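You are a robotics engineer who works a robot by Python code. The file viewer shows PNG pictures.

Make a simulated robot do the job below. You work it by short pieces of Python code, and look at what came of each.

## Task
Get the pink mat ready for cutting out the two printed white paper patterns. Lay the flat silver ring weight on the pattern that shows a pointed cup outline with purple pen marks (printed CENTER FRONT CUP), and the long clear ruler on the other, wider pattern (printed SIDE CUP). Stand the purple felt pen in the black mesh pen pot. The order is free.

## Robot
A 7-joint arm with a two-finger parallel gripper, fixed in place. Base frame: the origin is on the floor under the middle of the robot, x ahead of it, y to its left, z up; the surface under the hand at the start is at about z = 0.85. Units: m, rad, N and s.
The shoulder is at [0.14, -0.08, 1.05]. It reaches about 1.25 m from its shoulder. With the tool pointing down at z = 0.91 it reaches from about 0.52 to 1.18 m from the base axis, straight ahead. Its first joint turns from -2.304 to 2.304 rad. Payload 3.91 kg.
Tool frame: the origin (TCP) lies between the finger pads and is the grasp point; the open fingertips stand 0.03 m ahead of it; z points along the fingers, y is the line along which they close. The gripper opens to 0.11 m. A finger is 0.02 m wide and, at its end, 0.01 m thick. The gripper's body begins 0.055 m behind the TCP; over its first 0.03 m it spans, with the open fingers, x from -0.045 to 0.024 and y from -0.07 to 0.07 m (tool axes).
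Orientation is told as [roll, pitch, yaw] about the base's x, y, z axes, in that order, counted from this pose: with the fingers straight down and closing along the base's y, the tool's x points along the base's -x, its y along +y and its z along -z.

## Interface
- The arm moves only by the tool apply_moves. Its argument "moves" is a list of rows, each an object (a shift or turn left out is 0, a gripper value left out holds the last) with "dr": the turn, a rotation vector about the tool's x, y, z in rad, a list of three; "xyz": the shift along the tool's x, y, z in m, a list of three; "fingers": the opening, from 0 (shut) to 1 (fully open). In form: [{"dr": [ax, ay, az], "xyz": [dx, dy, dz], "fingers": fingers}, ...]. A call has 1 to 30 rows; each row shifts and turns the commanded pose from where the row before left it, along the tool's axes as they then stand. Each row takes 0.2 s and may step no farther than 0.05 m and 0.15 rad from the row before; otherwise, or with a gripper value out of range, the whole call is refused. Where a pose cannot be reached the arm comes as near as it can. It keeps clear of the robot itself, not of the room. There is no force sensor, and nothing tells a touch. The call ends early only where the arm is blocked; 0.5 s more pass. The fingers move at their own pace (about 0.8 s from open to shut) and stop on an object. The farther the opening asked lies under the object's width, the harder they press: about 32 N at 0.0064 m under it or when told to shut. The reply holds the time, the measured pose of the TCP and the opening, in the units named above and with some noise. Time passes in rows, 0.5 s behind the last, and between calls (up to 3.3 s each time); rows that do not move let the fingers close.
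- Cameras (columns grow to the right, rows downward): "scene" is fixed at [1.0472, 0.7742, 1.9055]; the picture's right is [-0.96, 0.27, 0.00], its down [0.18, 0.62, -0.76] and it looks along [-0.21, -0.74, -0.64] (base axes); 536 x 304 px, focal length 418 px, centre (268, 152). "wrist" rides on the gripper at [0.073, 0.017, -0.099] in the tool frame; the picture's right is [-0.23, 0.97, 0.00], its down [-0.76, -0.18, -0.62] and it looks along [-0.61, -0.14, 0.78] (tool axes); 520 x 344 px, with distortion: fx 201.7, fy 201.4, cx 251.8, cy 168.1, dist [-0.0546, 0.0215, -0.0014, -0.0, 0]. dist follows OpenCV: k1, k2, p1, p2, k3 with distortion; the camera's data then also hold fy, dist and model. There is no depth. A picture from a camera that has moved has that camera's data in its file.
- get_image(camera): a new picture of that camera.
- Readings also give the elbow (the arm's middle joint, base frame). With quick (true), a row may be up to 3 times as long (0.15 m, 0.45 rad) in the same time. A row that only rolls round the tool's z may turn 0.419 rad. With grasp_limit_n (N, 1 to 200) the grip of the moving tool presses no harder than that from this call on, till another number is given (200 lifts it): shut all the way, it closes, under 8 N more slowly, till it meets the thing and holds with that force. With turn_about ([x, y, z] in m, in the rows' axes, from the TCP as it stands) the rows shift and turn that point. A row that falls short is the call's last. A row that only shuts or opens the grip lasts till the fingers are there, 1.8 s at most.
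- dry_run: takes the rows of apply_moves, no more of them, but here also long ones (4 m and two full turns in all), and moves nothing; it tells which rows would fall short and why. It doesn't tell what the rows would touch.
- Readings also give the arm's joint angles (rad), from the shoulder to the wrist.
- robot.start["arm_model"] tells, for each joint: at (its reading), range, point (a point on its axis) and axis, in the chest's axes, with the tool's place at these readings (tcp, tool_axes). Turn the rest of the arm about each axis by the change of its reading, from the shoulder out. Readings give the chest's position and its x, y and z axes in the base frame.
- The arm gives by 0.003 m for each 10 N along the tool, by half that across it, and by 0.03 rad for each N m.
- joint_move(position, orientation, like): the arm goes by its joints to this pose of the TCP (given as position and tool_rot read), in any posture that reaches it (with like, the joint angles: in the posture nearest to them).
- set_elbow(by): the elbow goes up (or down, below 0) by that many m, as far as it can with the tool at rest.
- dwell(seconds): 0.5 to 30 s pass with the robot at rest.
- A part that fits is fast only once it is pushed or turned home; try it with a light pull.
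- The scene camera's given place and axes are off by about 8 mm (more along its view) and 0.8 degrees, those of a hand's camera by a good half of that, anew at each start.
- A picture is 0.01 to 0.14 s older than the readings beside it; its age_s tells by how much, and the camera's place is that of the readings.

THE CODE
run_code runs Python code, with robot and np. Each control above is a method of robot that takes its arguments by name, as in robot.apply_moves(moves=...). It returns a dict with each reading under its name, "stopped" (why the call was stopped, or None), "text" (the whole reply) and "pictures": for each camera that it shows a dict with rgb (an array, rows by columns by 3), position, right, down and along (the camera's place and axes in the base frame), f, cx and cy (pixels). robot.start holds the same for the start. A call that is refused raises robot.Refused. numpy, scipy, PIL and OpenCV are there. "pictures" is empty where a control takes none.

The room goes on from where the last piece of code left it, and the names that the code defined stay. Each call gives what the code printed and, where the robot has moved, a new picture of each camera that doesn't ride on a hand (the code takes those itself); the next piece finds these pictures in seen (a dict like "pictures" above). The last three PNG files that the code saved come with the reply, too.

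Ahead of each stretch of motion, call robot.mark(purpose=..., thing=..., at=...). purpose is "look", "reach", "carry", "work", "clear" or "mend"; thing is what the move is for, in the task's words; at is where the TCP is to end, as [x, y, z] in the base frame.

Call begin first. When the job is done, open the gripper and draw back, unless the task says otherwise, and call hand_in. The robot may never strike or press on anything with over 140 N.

Request:
begin()

```text
The code runs in /workdir/runs/start0.
time_s: 0.0
position: [0.4287, -0.3649, 1.1662]
tool_rot: [-0.001, -0.001, -0.001]
opening: 0.11
joint angles: [1.461, -0.202, 0.604, 2.278, 0.133, 1.037, -0.935]
elbow: [0.1573, -0.0015, 1.5871]
chest position: [0.1404, -0.0004, 1.0484]
chest axes: [[1.0, -0.0002, 0.0], [0.0002, 1.0, 0.0], [0.0, 0.0, 1.0]]
at 0 s; pictures: scene
```

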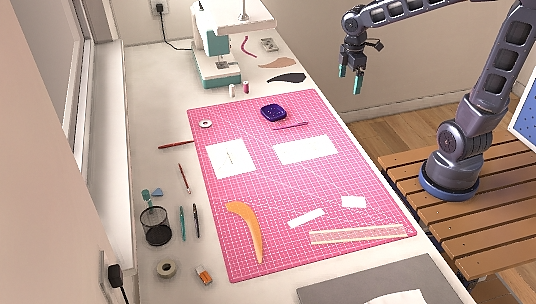

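```python
import json
from PIL import Image
print({k:(v if k not in('pictures',) else None) for k,v in robot.start.items()})
s=robot.get_image(camera='scene'); w=robot.get_image(camera='wrist')
print(s.keys())
for r in (s,w):
    for k,p in r['pictures'].items():
        print(k,{a:b for a,b in p.items() if a!='rgb'})
S=s['pictures']['scene']; W=w['pictures']['wrist']
Image.fromarray(S['rgb']).resize((536*3,304*3),Image.LANCZOS).save('s.png')
Image.fromarray(W['rgb']).resize((520*3,344*3),Image.LANCZOS).save('w.png')
```

```text
{'stopped': None, 'text': 'time_s: 0.0\nposition: [0.4287, -0.3649, 1.1662]\ntool_rot: [-0.001, -0.001, -0.001]\nopening: 0.11\njoint angles: [1.461, -0.202, 0.604, 2.278, 0.133, 1.037, -0.935]\nelbow: [0.1573, -0.0015, 1.5871]\nchest position: [0.1404, -0.0004, 1.0484]\nchest axes: [[1.0, -0.0002, 0.0], [0.0002, 1.0, 0.0], [0.0, 0.0, 1.0]]', 'time_s': 0.0, 'position': [0.4287, -0.3649, 1.1662], 'tool_rot': [-0.001, -0.001, -0.001], 'opening': 0.11, 'joint angles': [1.461, -0.202, 0.604, 2.278, 0.133, 1.037, -0.935], 'elbow': [0.1573, -0.0015, 1.5871], 'chest position': [0.1404, -0.0004, 1.0484], 'chest axes': [[1.0, -0.0002, 0.0], [0.0002, 1.0, 0.0], [0.0, 0.0, 1.0]], 'pictures': None, 'arm_model': {'at': [1.46084, -0.20333, 0.60353, 2.27713, 0.13317, 1.03707, -0.9348], 'range': [[-2.25147, 2.25147], [-1.46608, 2.05949], [-2.56563, 2.56563], [0.03491, 2.56563], [-2.86234, 2.86234], [-2.00713, 2.00713], [-3.00197, 3.00197]], 'point': [[0.0, -0.08, -0.1698], [0.0, -0.08, 0.0002], [-0.0036, -0.0474, 0.1591], [0.017, -0.0044, 0.5373], [0.1168, -0.1296, 0.4939], [0.2902, -0.3647, 0.3211], [0.2901, -0.3647, 0.2511]], 'axis': [[0.0, 0.0, -1.0], [0.994, 0.1097, 0.0], [-0.0222, 0.2007, 0.9794], [0.7574, 0.6428, -0.1146], [0.5109, -0.6927, -0.5092], [0.8047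, 0.5937, -0.0004], [-0.0006, 0.0002, -1.0]], 'slides': [False, False, False, False, False, False, False], 'tcp': [0.2901, -0.3647, 0.1161], 'tool_axes': [[-1.0, 0.0003, 0.0006], [0.0003, 1.0, 0.0002], [-0.0006, 0.0002, -1.0]]}}
dict_keys(['stopped', 'text', 'taken', 'pictures'])
scene {'position': array([1.0472, 0.7742, 1.9055]), 'right': array([-0.9622,  0.2724,  0.    ]), 'down': array([ 0.1757,  0.6205, -0.7643]), 'along': array([-0.2082, -0.7354, -0.6449]), 'f': 417.6, 'cx': 268.0, 'cy': 152.0, 'age_s': 0.101}
wrist {'position': array([ 0.3576, -0.3483,  1.2648]), 'right': array([0.2284, 0.9736, 0.0016]), 'down': array([ 0.7615, -0.1796,  0.6227]), 'along': array([ 0.6066, -0.1411, -0.7824]), 'f': 201.7, 'cx': 251.8, 'cy': 168.1, 'fy': 201.4, 'dist': array([-0.0546,  0.0215, -0.0014, -0.    ,  0.    ]), 'model': 'radial', 'age_s': 0.103}
at 0 s; pictures: s.png, w.png
```

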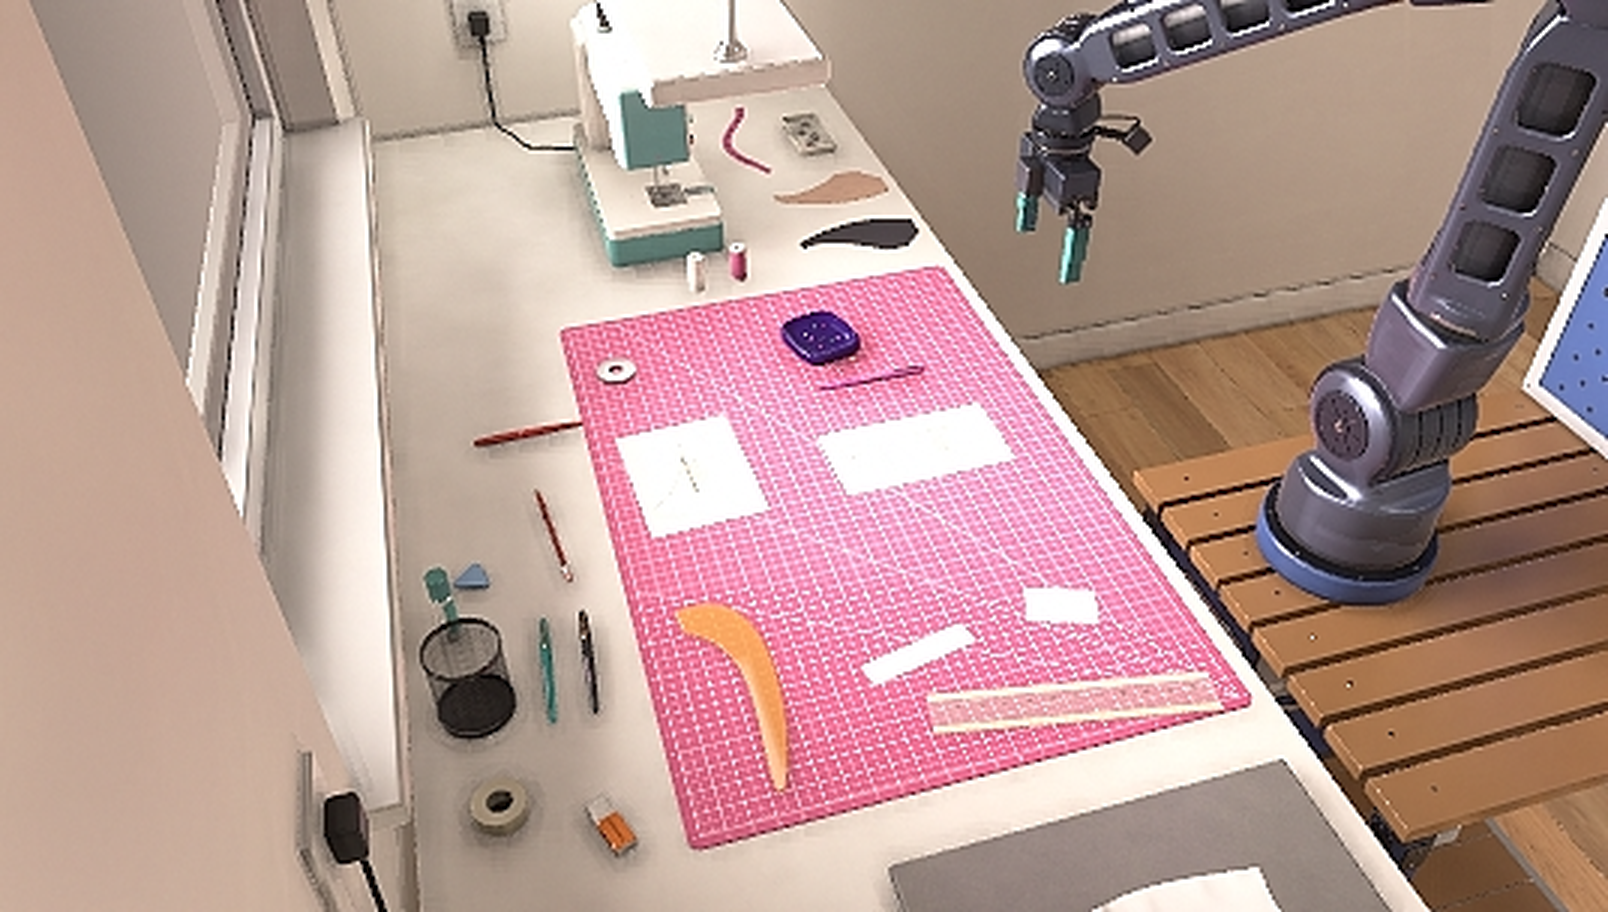

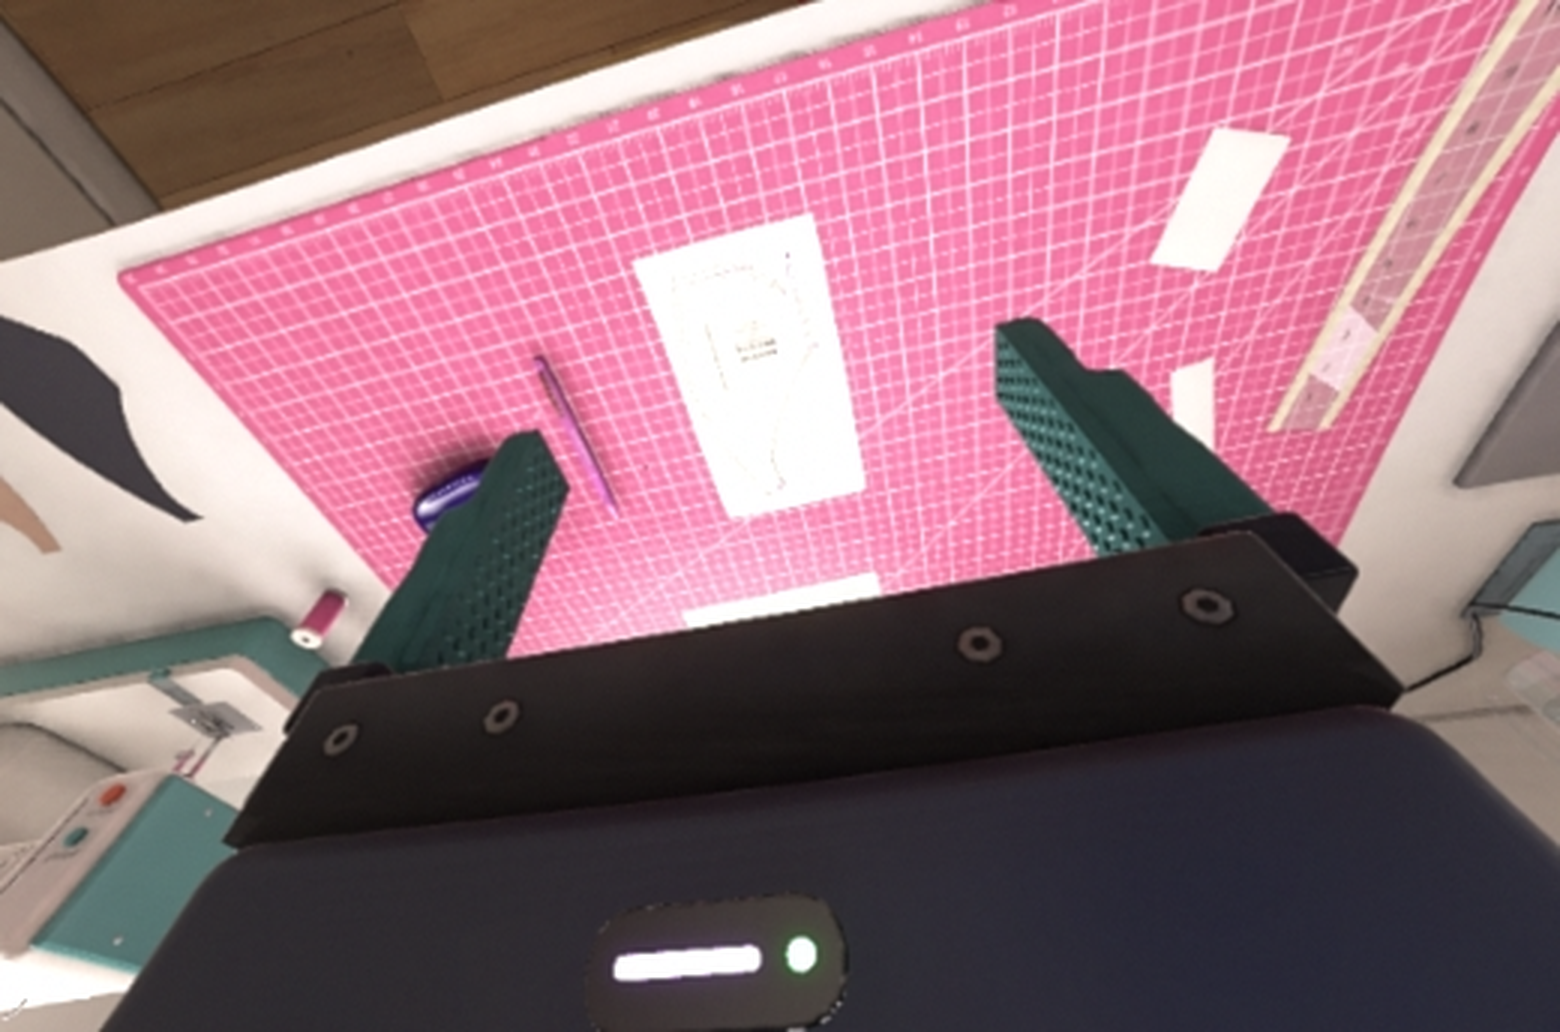

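```python
import cv2
from scipy.spatial.transform import Rotation as Rot
def camR(p): return np.array([p['right'],p['down'],p['along']])
def K(p): return np.array([[p['f'],0,p['cx']],[0,p.get('fy',p['f']),p['cy']],[0,0,1.]])
def D(p): return np.array(p.get('dist',np.zeros(5)),float)
def proj(p,X):
    X=np.atleast_2d(np.array(X,float)); c=(X-p['position'])@camR(p).T
    x=c[:,0]/c[:,2]; y=c[:,1]/c[:,2]; k1,k2,p1,p2,k3=D(p); r2=x*x+y*y
    f=1+k1*r2+k2*r2**2+k3*r2**3
    xd=x*f+2*p1*x*y+p2*(r2+2*x*x); yd=y*f+p1*(r2+2*y*y)+2*p2*x*y
    u=p['f']*xd+p['cx']; v=p.get('fy',p['f'])*yd+p['cy']
    u[c[:,2]<=0.01]=-1e4
    return np.stack([u,v],1)
def ray(p,uv):
    n=cv2.undistortPointsIter(np.array(uv,float).reshape(-1,1,2),K(p),D(p),None,None,(3,100,1e-10)).reshape(-1,2)
    d=np.c_[n,np.ones(len(n))]@camR(p)
    return d/np.linalg.norm(d,axis=1,keepdims=True)
def onz(p,uv,z):
    d=ray(p,uv); t=(z-p['position'][2])/d[:,2]
    return p['position']+d*t[:,None]
def tri(obs):
    A=np.zeros((3,3)); b=np.zeros(3)
    for p,uv in obs:
        d=ray(p,[uv])[0]; M=np.eye(3)-np.outer(d,d); A+=M; b+=M@p['position']
    return np.linalg.solve(A,b)
def top(p,x0,x1,y0,y1,z,res=0.001,grid=0.05,img=None):
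    # picture: up = +x, left = +y
    xs=np.arange(x1,x0,-res); ys=np.arange(y1,y0,-res)
    Y,X=np.meshgrid(ys,xs)
    uv=proj(p,np.c_[X.ravel(),Y.ravel(),np.full(X.size,z)]).astype(np.float32)
    im=cv2.remap(p['rgb'] if img is None else img,uv[:,0].reshape(X.shape),uv[:,1].reshape(X.shape),cv2.INTER_CUBIC)
    im=np.ascontiguousarray(im)
    if grid:
        for x in np.arange(np.ceil(x0/grid)*grid,x1,grid):
            r=int(round((x1-x)/res)); cv2.line(im,(0,r),(12,r),(0,255,0),1); cv2.putText(im,'%.2f'%x,(14,r+4),0,0.4,(0,120,0),1)
            for y in np.arange(np.ceil(y0/grid)*grid,y1,grid):
                c=int(round((y1-y)/res)); cv2.drawMarker(im,(c,r),(0,160,0),cv2.MARKER_CROSS,5,1)
        for y in np.arange(np.ceil(y0/grid)*grid,y1,grid):
            c=int(round((y1-y)/res)); cv2.line(im,(c,0),(c,12),(0,255,0),1); cv2.putText(im,'%.2f'%y,(c-16,24),0,0.4,(0,120,0),1)
    return im
def avg(cam,n=6):
    ps=[robot.get_image(camera=cam)['pictures'][cam] for _ in range(n)]
    p=dict(ps[-1]); p['rgb']=np.mean([q['rgb'].astype(float) for q in ps],0).round().astype(np.uint8)
    for k in('position','right','down','along'): p[k]=np.mean([q[k] for q in ps],0)
    return p
def crop(p,u0,v0,u1,v1,s,name):
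    Image.fromarray(p['rgb'][v0:v1,u0:u1]).resize(((u1-u0)*s,(v1-v0)*s),Image.BICUBIC).save(name)
S0=avg('scene'); W0=avg('wrist')
Image.fromarray(top(S0,0.3,1.2,-0.8,0.4,0.85)).save('ts.png')
Image.fromarray(top(W0,0.3,1.2,-0.8,0.4,0.85)).save('tw.png')
crop(S0,130,90,350,290,6,'c.png')
```

```text
at 0 s; pictures: ts.png, tw.png, c.png
```

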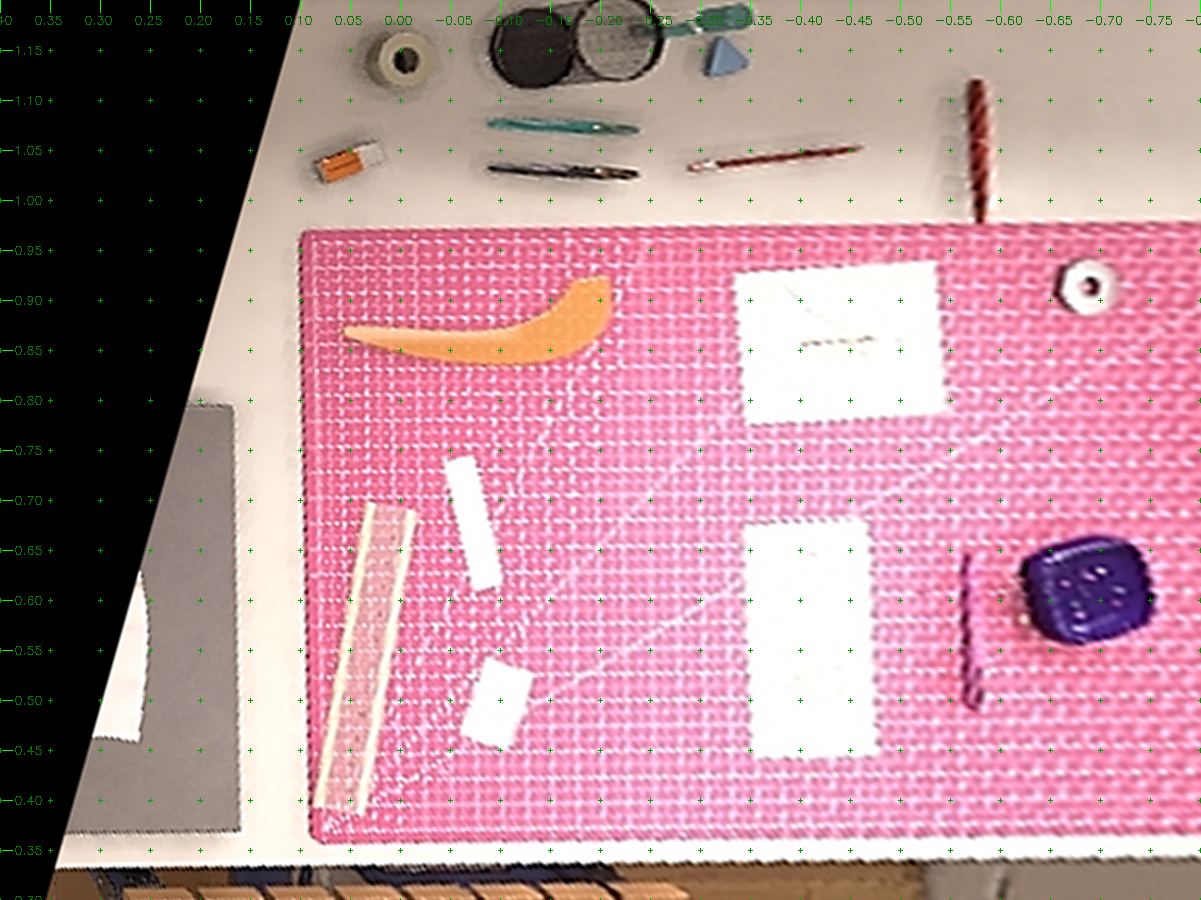

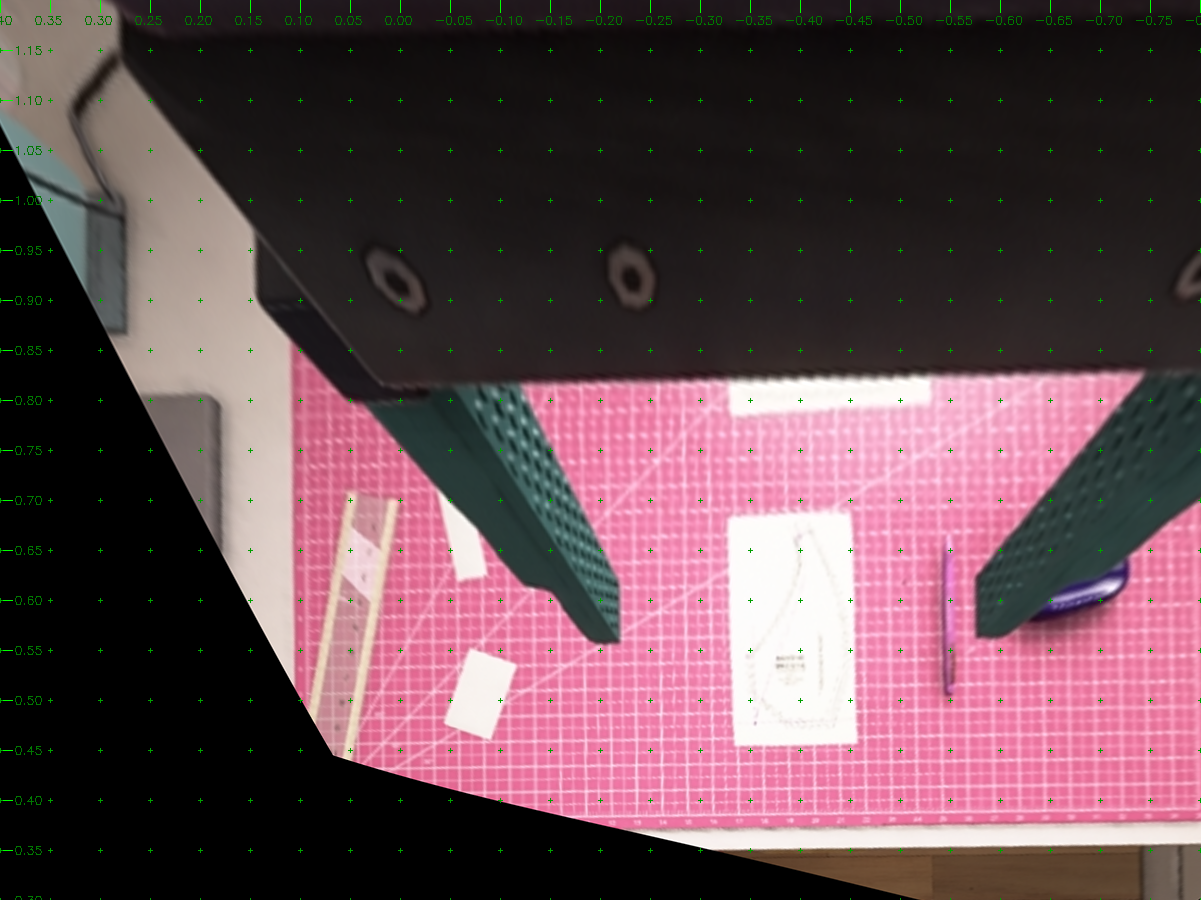

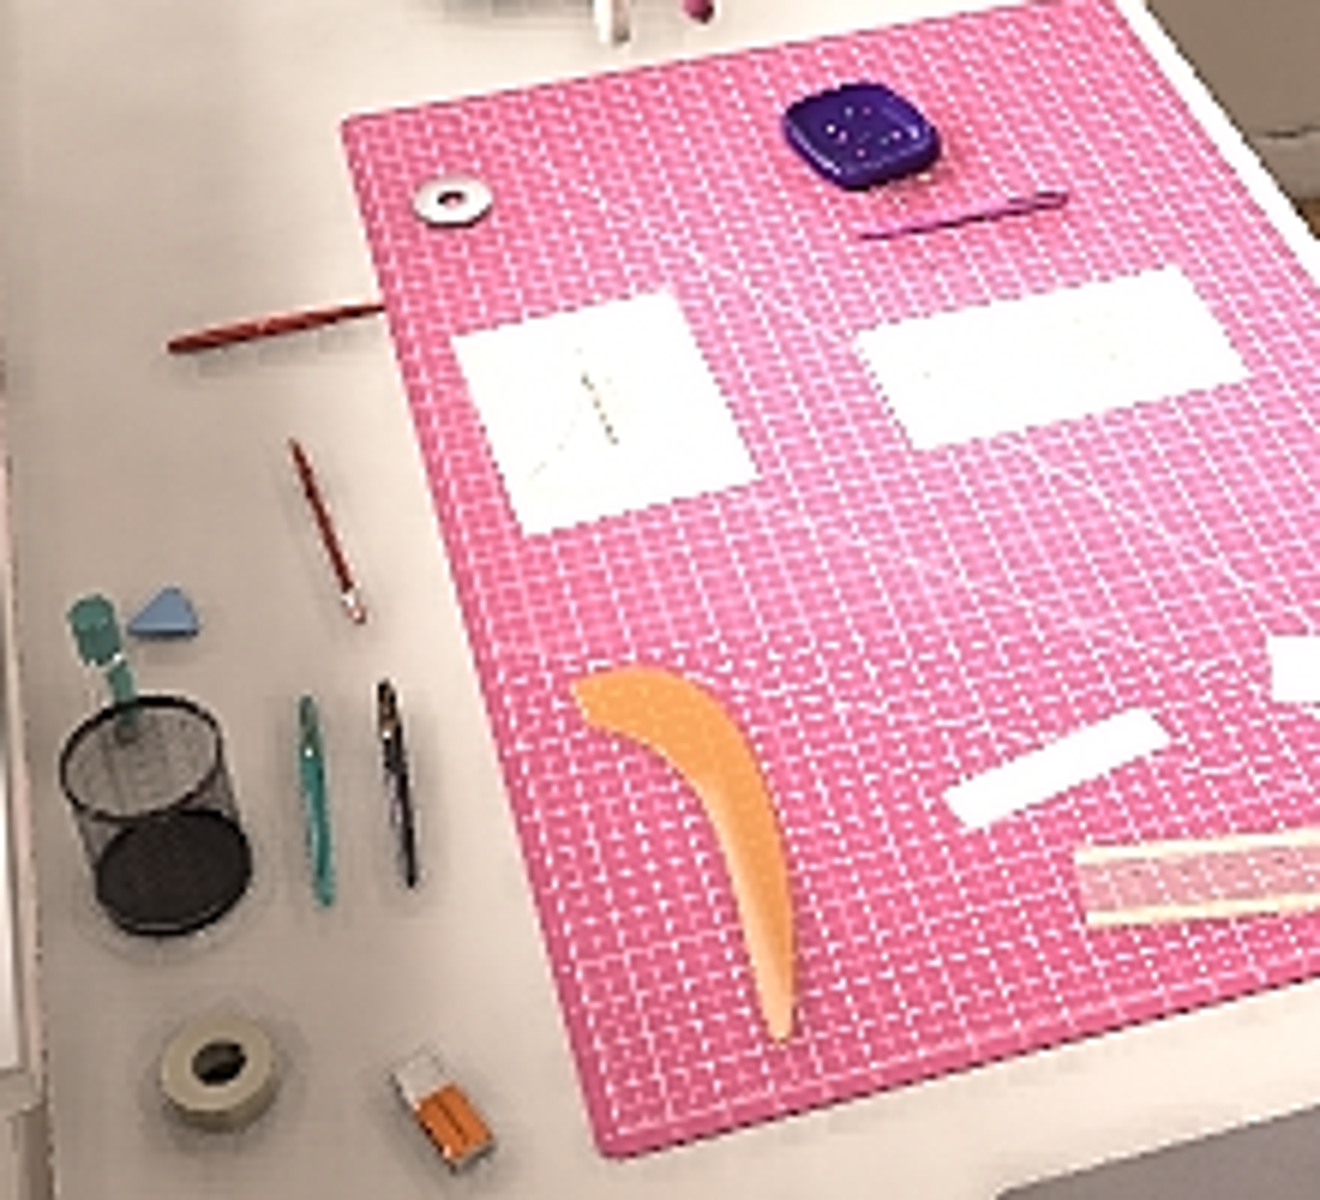

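```python
crop(S0,170,0,330,110,8,'c.png')
for z in (0.85,1.1,1.2,1.3,1.4,1.5):
    print(z,np.round(onz(S0,[(216,29),(276,20),(243,17),(258,0)],z)[:,:2],3).tolist())
im=top(W0,0.42,0.72,-0.62,-0.30,0.85,res=0.0003,grid=0).astype(float)
im2=np.clip((im-150)*255/105,0,255).astype(np.uint8)
Image.fromarray(np.hstack([im.astype(np.uint8)])).save('tw.png')
crop(W0,0,0,520,344,3,'w.png')
r=[robot.get_image(camera='wrist')['pictures']['wrist'] for i in range(5)]
for q in r: print(q['position'],q['along'])
print(robot.get_image(camera='wrist')['text'])
```

```text
0.85 [[0.695, -1.62], [0.309, -1.65], [0.497, -1.752], [0.33, -2.011]]
1.1 [[0.778, -1.053], [0.484, -1.076], [0.627, -1.154], [0.5, -1.352]]
1.2 [[0.812, -0.826], [0.554, -0.846], [0.679, -0.915], [0.568, -1.088]]
1.3 [[0.845, -0.599], [0.624, -0.617], [0.732, -0.675], [0.636, -0.824]]
1.4 [[0.878, -0.372], [0.694, -0.387], [0.784, -0.436], [0.704, -0.56]]
1.5 [[0.912, -0.145], [0.763, -0.157], [0.836, -0.196], [0.772, -0.296]]
[ 0.3576 -0.3483  1.2648] [ 0.6066 -0.1411 -0.7824]
[ 0.3576 -0.3483  1.2648] [ 0.6066 -0.1411 -0.7824]
[ 0.3576 -0.3483  1.2648] [ 0.6066 -0.1411 -0.7824]
[ 0.3576 -0.3483  1.2648] [ 0.6066 -0.1411 -0.7824]
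[ 0.3576 -0.3483  1.2648] [ 0.6066 -0.1411 -0.7824]
taken
at 0 s; pictures: c.png, tw.png, w.png
```

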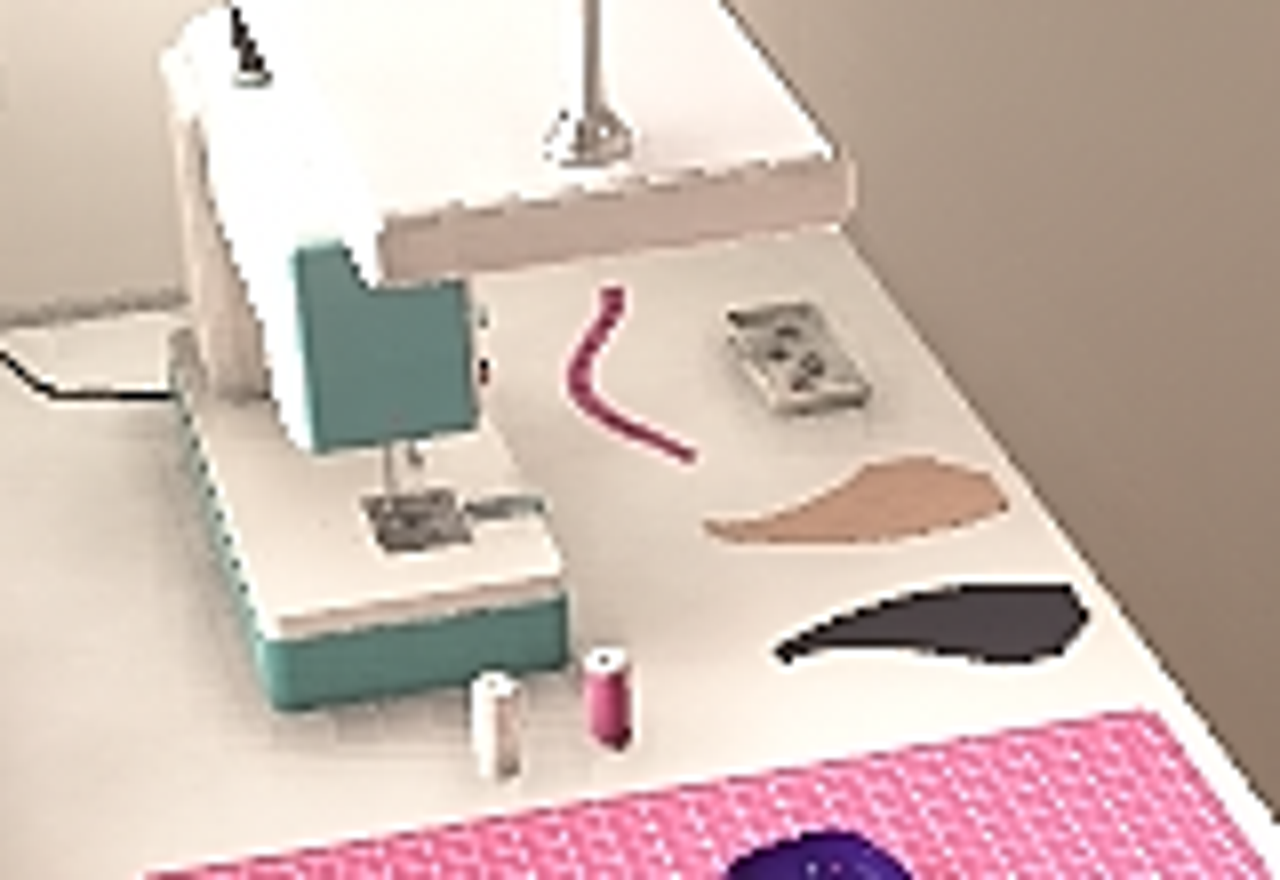

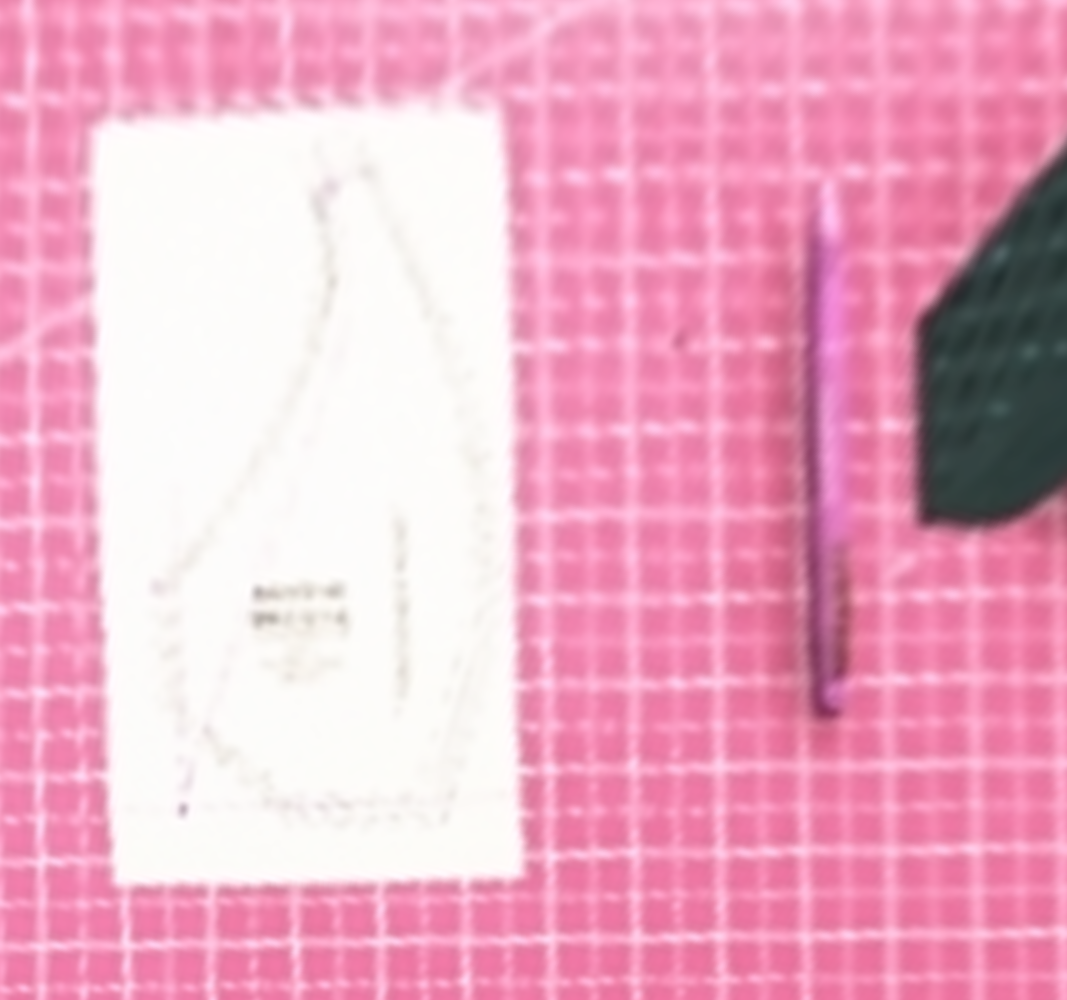

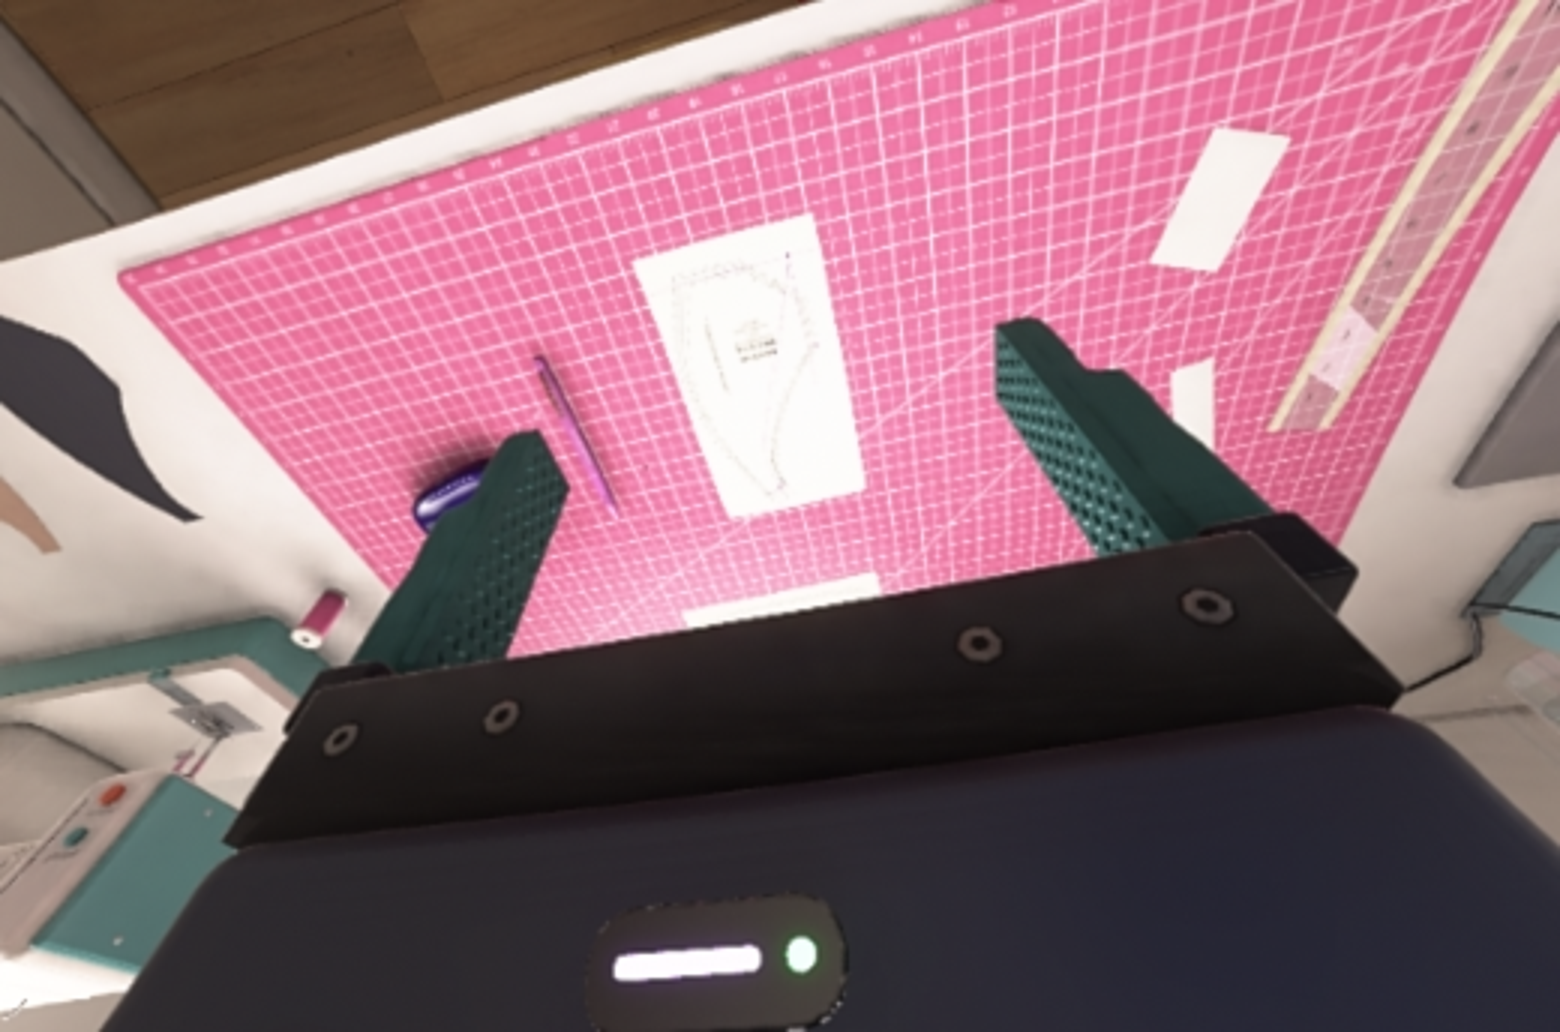

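```python
from scipy.optimize import minimize, least_squares
from scipy import ndimage as ndi
R0=np.diag([-1.,1,-1])
def toolR(rpy): return Rot.from_euler('xyz',rpy).as_matrix()@R0
def rpy_of(R): return Rot.from_matrix(R@R0.T).as_euler('xyz')
st=robot.start
Rt=toolR(st['tool_rot']); pt=np.array(st['position'])
print('cam in tool',Rt.T@(W0['position']-pt)); print(camR(W0)@Rt)
W0['tp']=pt; W0['tR']=Rt
def fingers_overlay(p,op,name,s=8,box=(120,90,400,200)):
    u0,v0,u1,v1=box
    im=np.array(Image.fromarray(p['rgb'][v0:v1,u0:u1]).resize(((u1-u0)*s,(v1-v0)*s),Image.BICUBIC))
    for sg in(-1,1):
        for x in(-.01,.01):
            for dy in(0,.01):
                for z in (0.03,):
                    uv=proj(p,p['tp']+p['tR']@np.array([x,sg*(op/2+dy),z]))[0]
                    cv2.circle(im,(int((uv[0]-u0+.5)*s),int((uv[1]-v0+.5)*s)),3,(255,255,0),-1)
    Image.fromarray(im).save(name)
fingers_overlay(W0,0.11,'f1.png',14,(130,125,215,215))
fingers_overlay(W0,0.11,'f2.png',14,(315,90,400,180))
d=robot.dry_run(moves=[{'xyz':[-0.12,0.4,0.2]}]); print(d)
```

```text
cam in tool [ 0.07101793  0.01643021 -0.09868755]
[[-0.22742777  0.97382605 -0.0023464 ]
 [-0.76230154 -0.17946026 -0.62175886]
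 [-0.60595809 -0.13971025  0.78314645]]
{'stopped': None, 'text': 'every row is in reach', 'every row is in reach': '', 'pictures': {}}
at 0 s; pictures: scene, f1.png, f2.png
```

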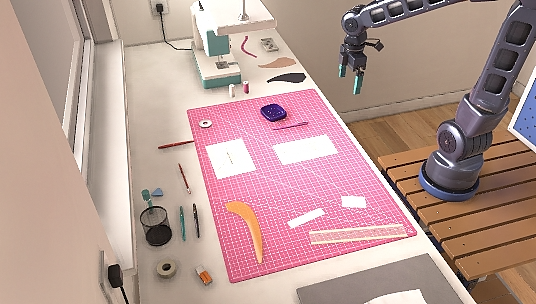

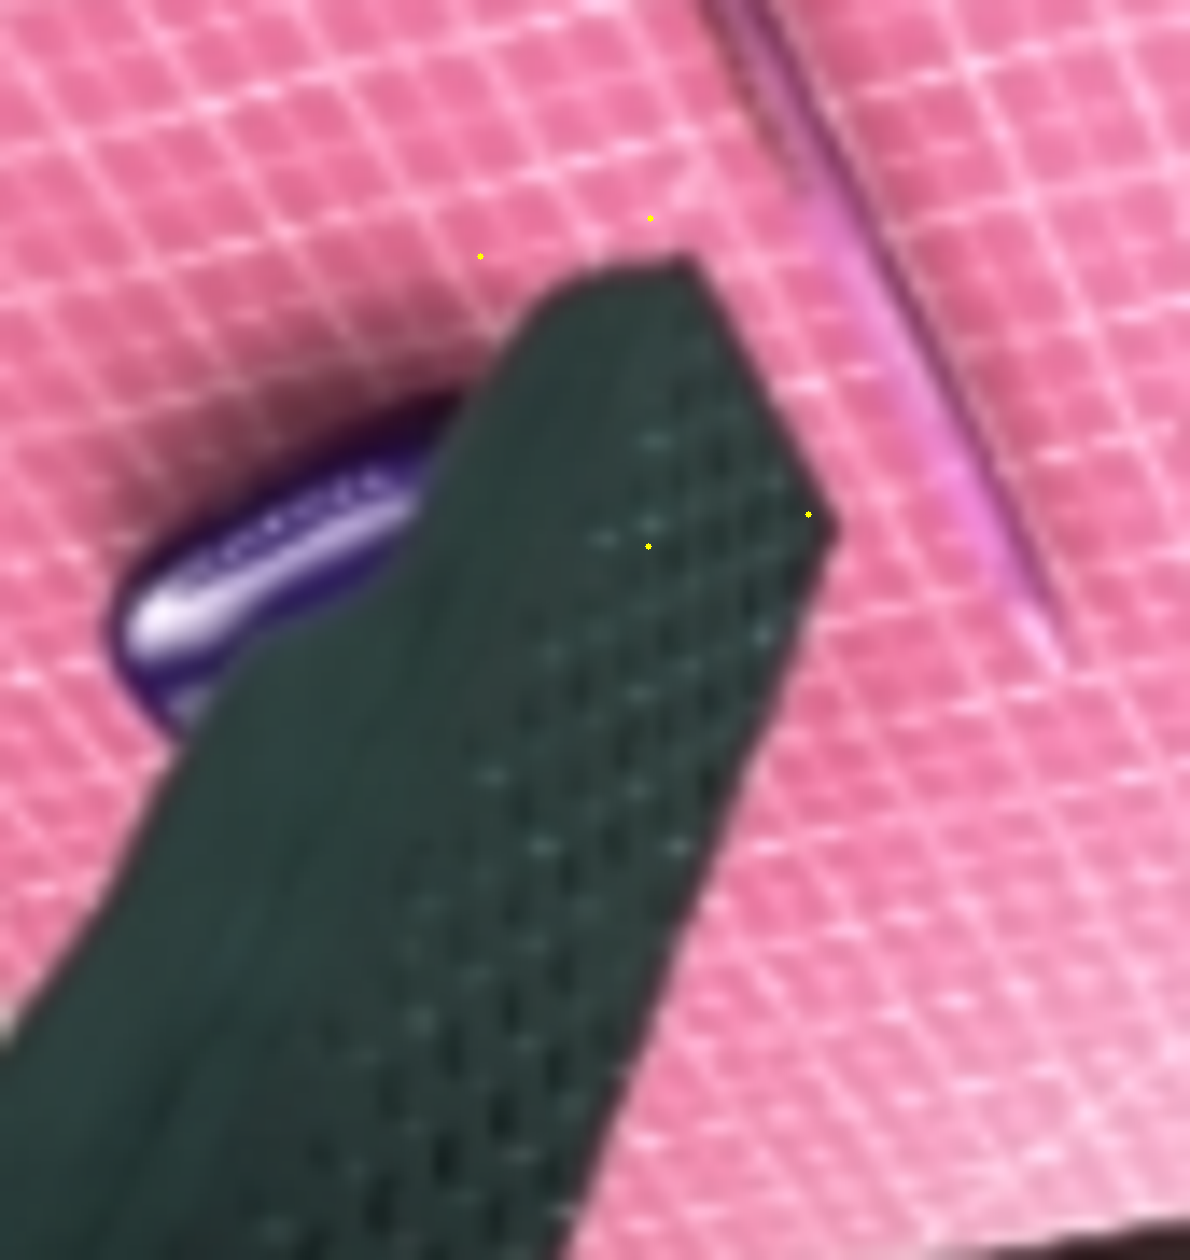

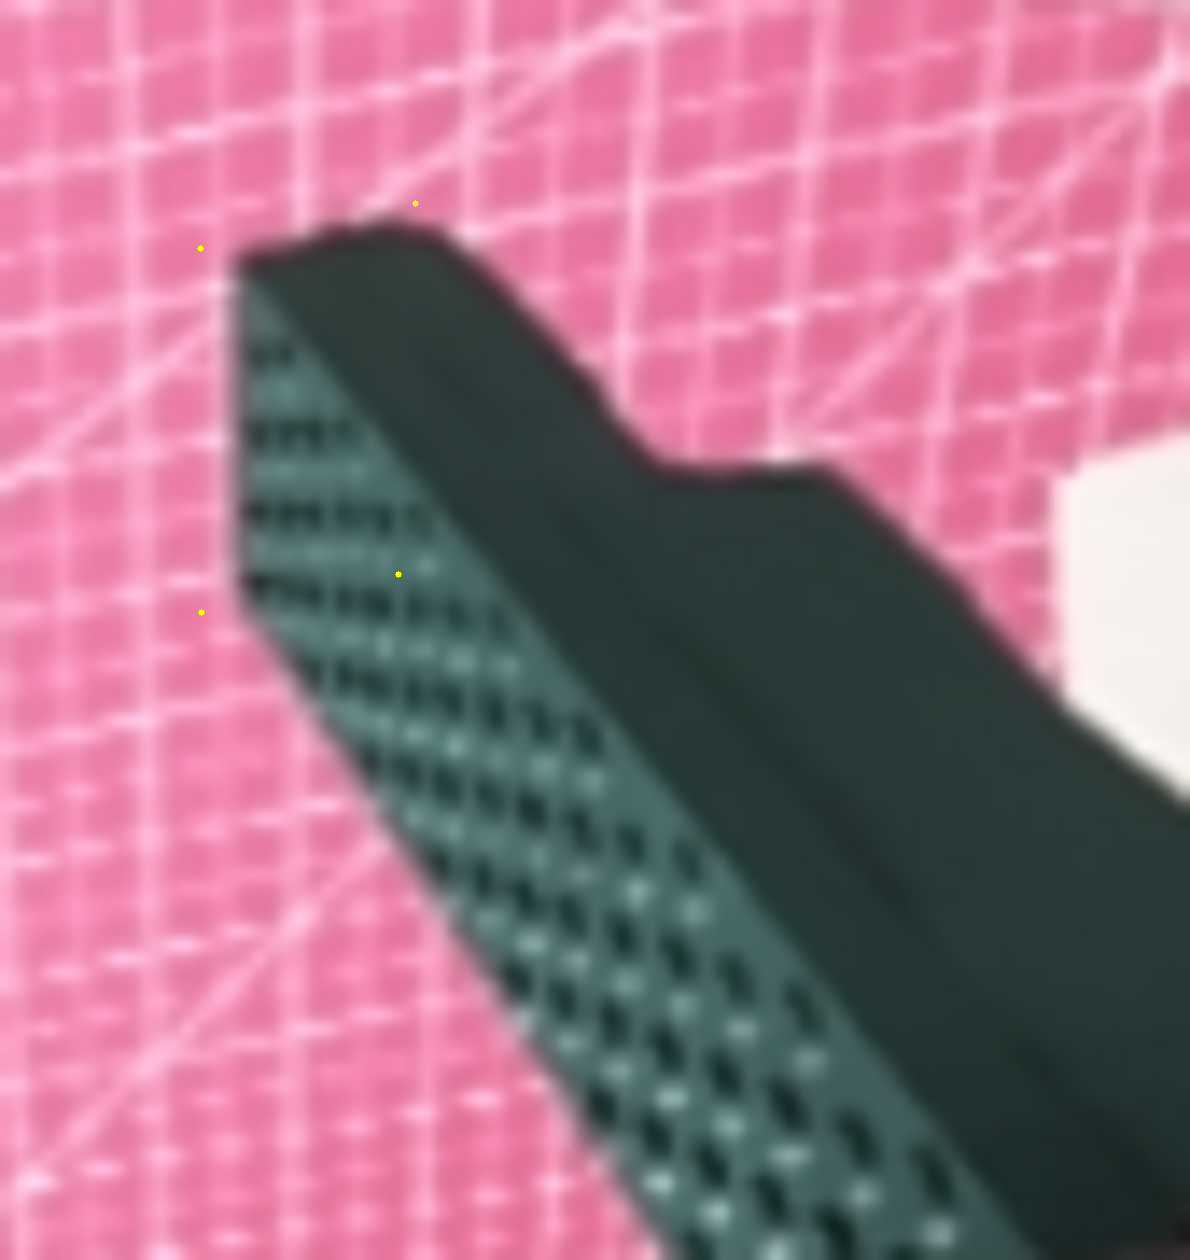

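```python
IN=0.0254
def pinkmask(p):
    a=ndi.gaussian_filter(p['rgb'].astype(float),(1.2,1.2,0))
    m=(a[...,0]>190)&(a[...,0]-a[...,1]>45)&(a[...,2]-a[...,1]>18)
    return ndi.binary_erosion(m,iterations=3)
def hp(p):
    g=p['rgb'][...,1].astype(float)
    return g-ndi.gaussian_filter(g,3)
def moved(p,dv):
    q=dict(p); Rm=Rot.from_rotvec(dv[3:6]).as_matrix()
    q['position']=p['position']+dv[:3]
    for k in('right','down','along'): q[k]=Rm@p[k]
    return q
def spec(p,z,mask,per,ths):
    vv,uu=np.nonzero(mask); X=onz(p,np.c_[uu,vv],z); h=hp(p)[vv,uu]
    out=[]
    for ax in (0,1):
        best=None
        for th in ths:
            s=X[:,0]*np.cos(th)+X[:,1]*np.sin(th) if ax==0 else -X[:,0]*np.sin(th)+X[:,1]*np.cos(th)
            for pp in per:
                c=np.mean(h*np.exp(2j*np.pi*s/pp))
                if best is None or abs(c)>best[0]: best=(abs(c),th,pp,np.angle(c)/2/np.pi*pp)
        out.append(best)
    return out
m=pinkmask(W0)
print(spec(W0,0.85,m,np.linspace(0.0245,0.0263,19),np.linspace(-.03,.03,13)))
print(spec(S0,0.85,pinkmask(S0),np.linspace(0.0245,0.0263,19),np.linspace(-.03,.03,13)))
Image.fromarray(top(W0,0.34,0.85,-0.85,0.15,0.85,res=0.0006,grid=0.05)).save('tw.png')
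Image.fromarray(top(S0,0.30,1.05,-0.9,0.15,0.85,res=0.0007,grid=0.05)).save('ts.png')
```

```text
[(np.float64(2.384172282527278), np.float64(0.015), np.float64(0.0253), np.float64(0.0018773838387909135)), (np.float64(2.3524157754584465), np.float64(0.010000000000000002), np.float64(0.0254), np.float64(-0.012421570103076249))]
[(np.float64(3.9779698527062757), np.float64(0.010000000000000002), np.float64(0.0256), np.float64(0.012142578029352594)), (np.float64(4.18410615198253), np.float64(0.020000000000000004), np.float64(0.025500000000000002), np.float64(-0.007705335821438385))]
at 0 s; pictures: tw.png, ts.png
```

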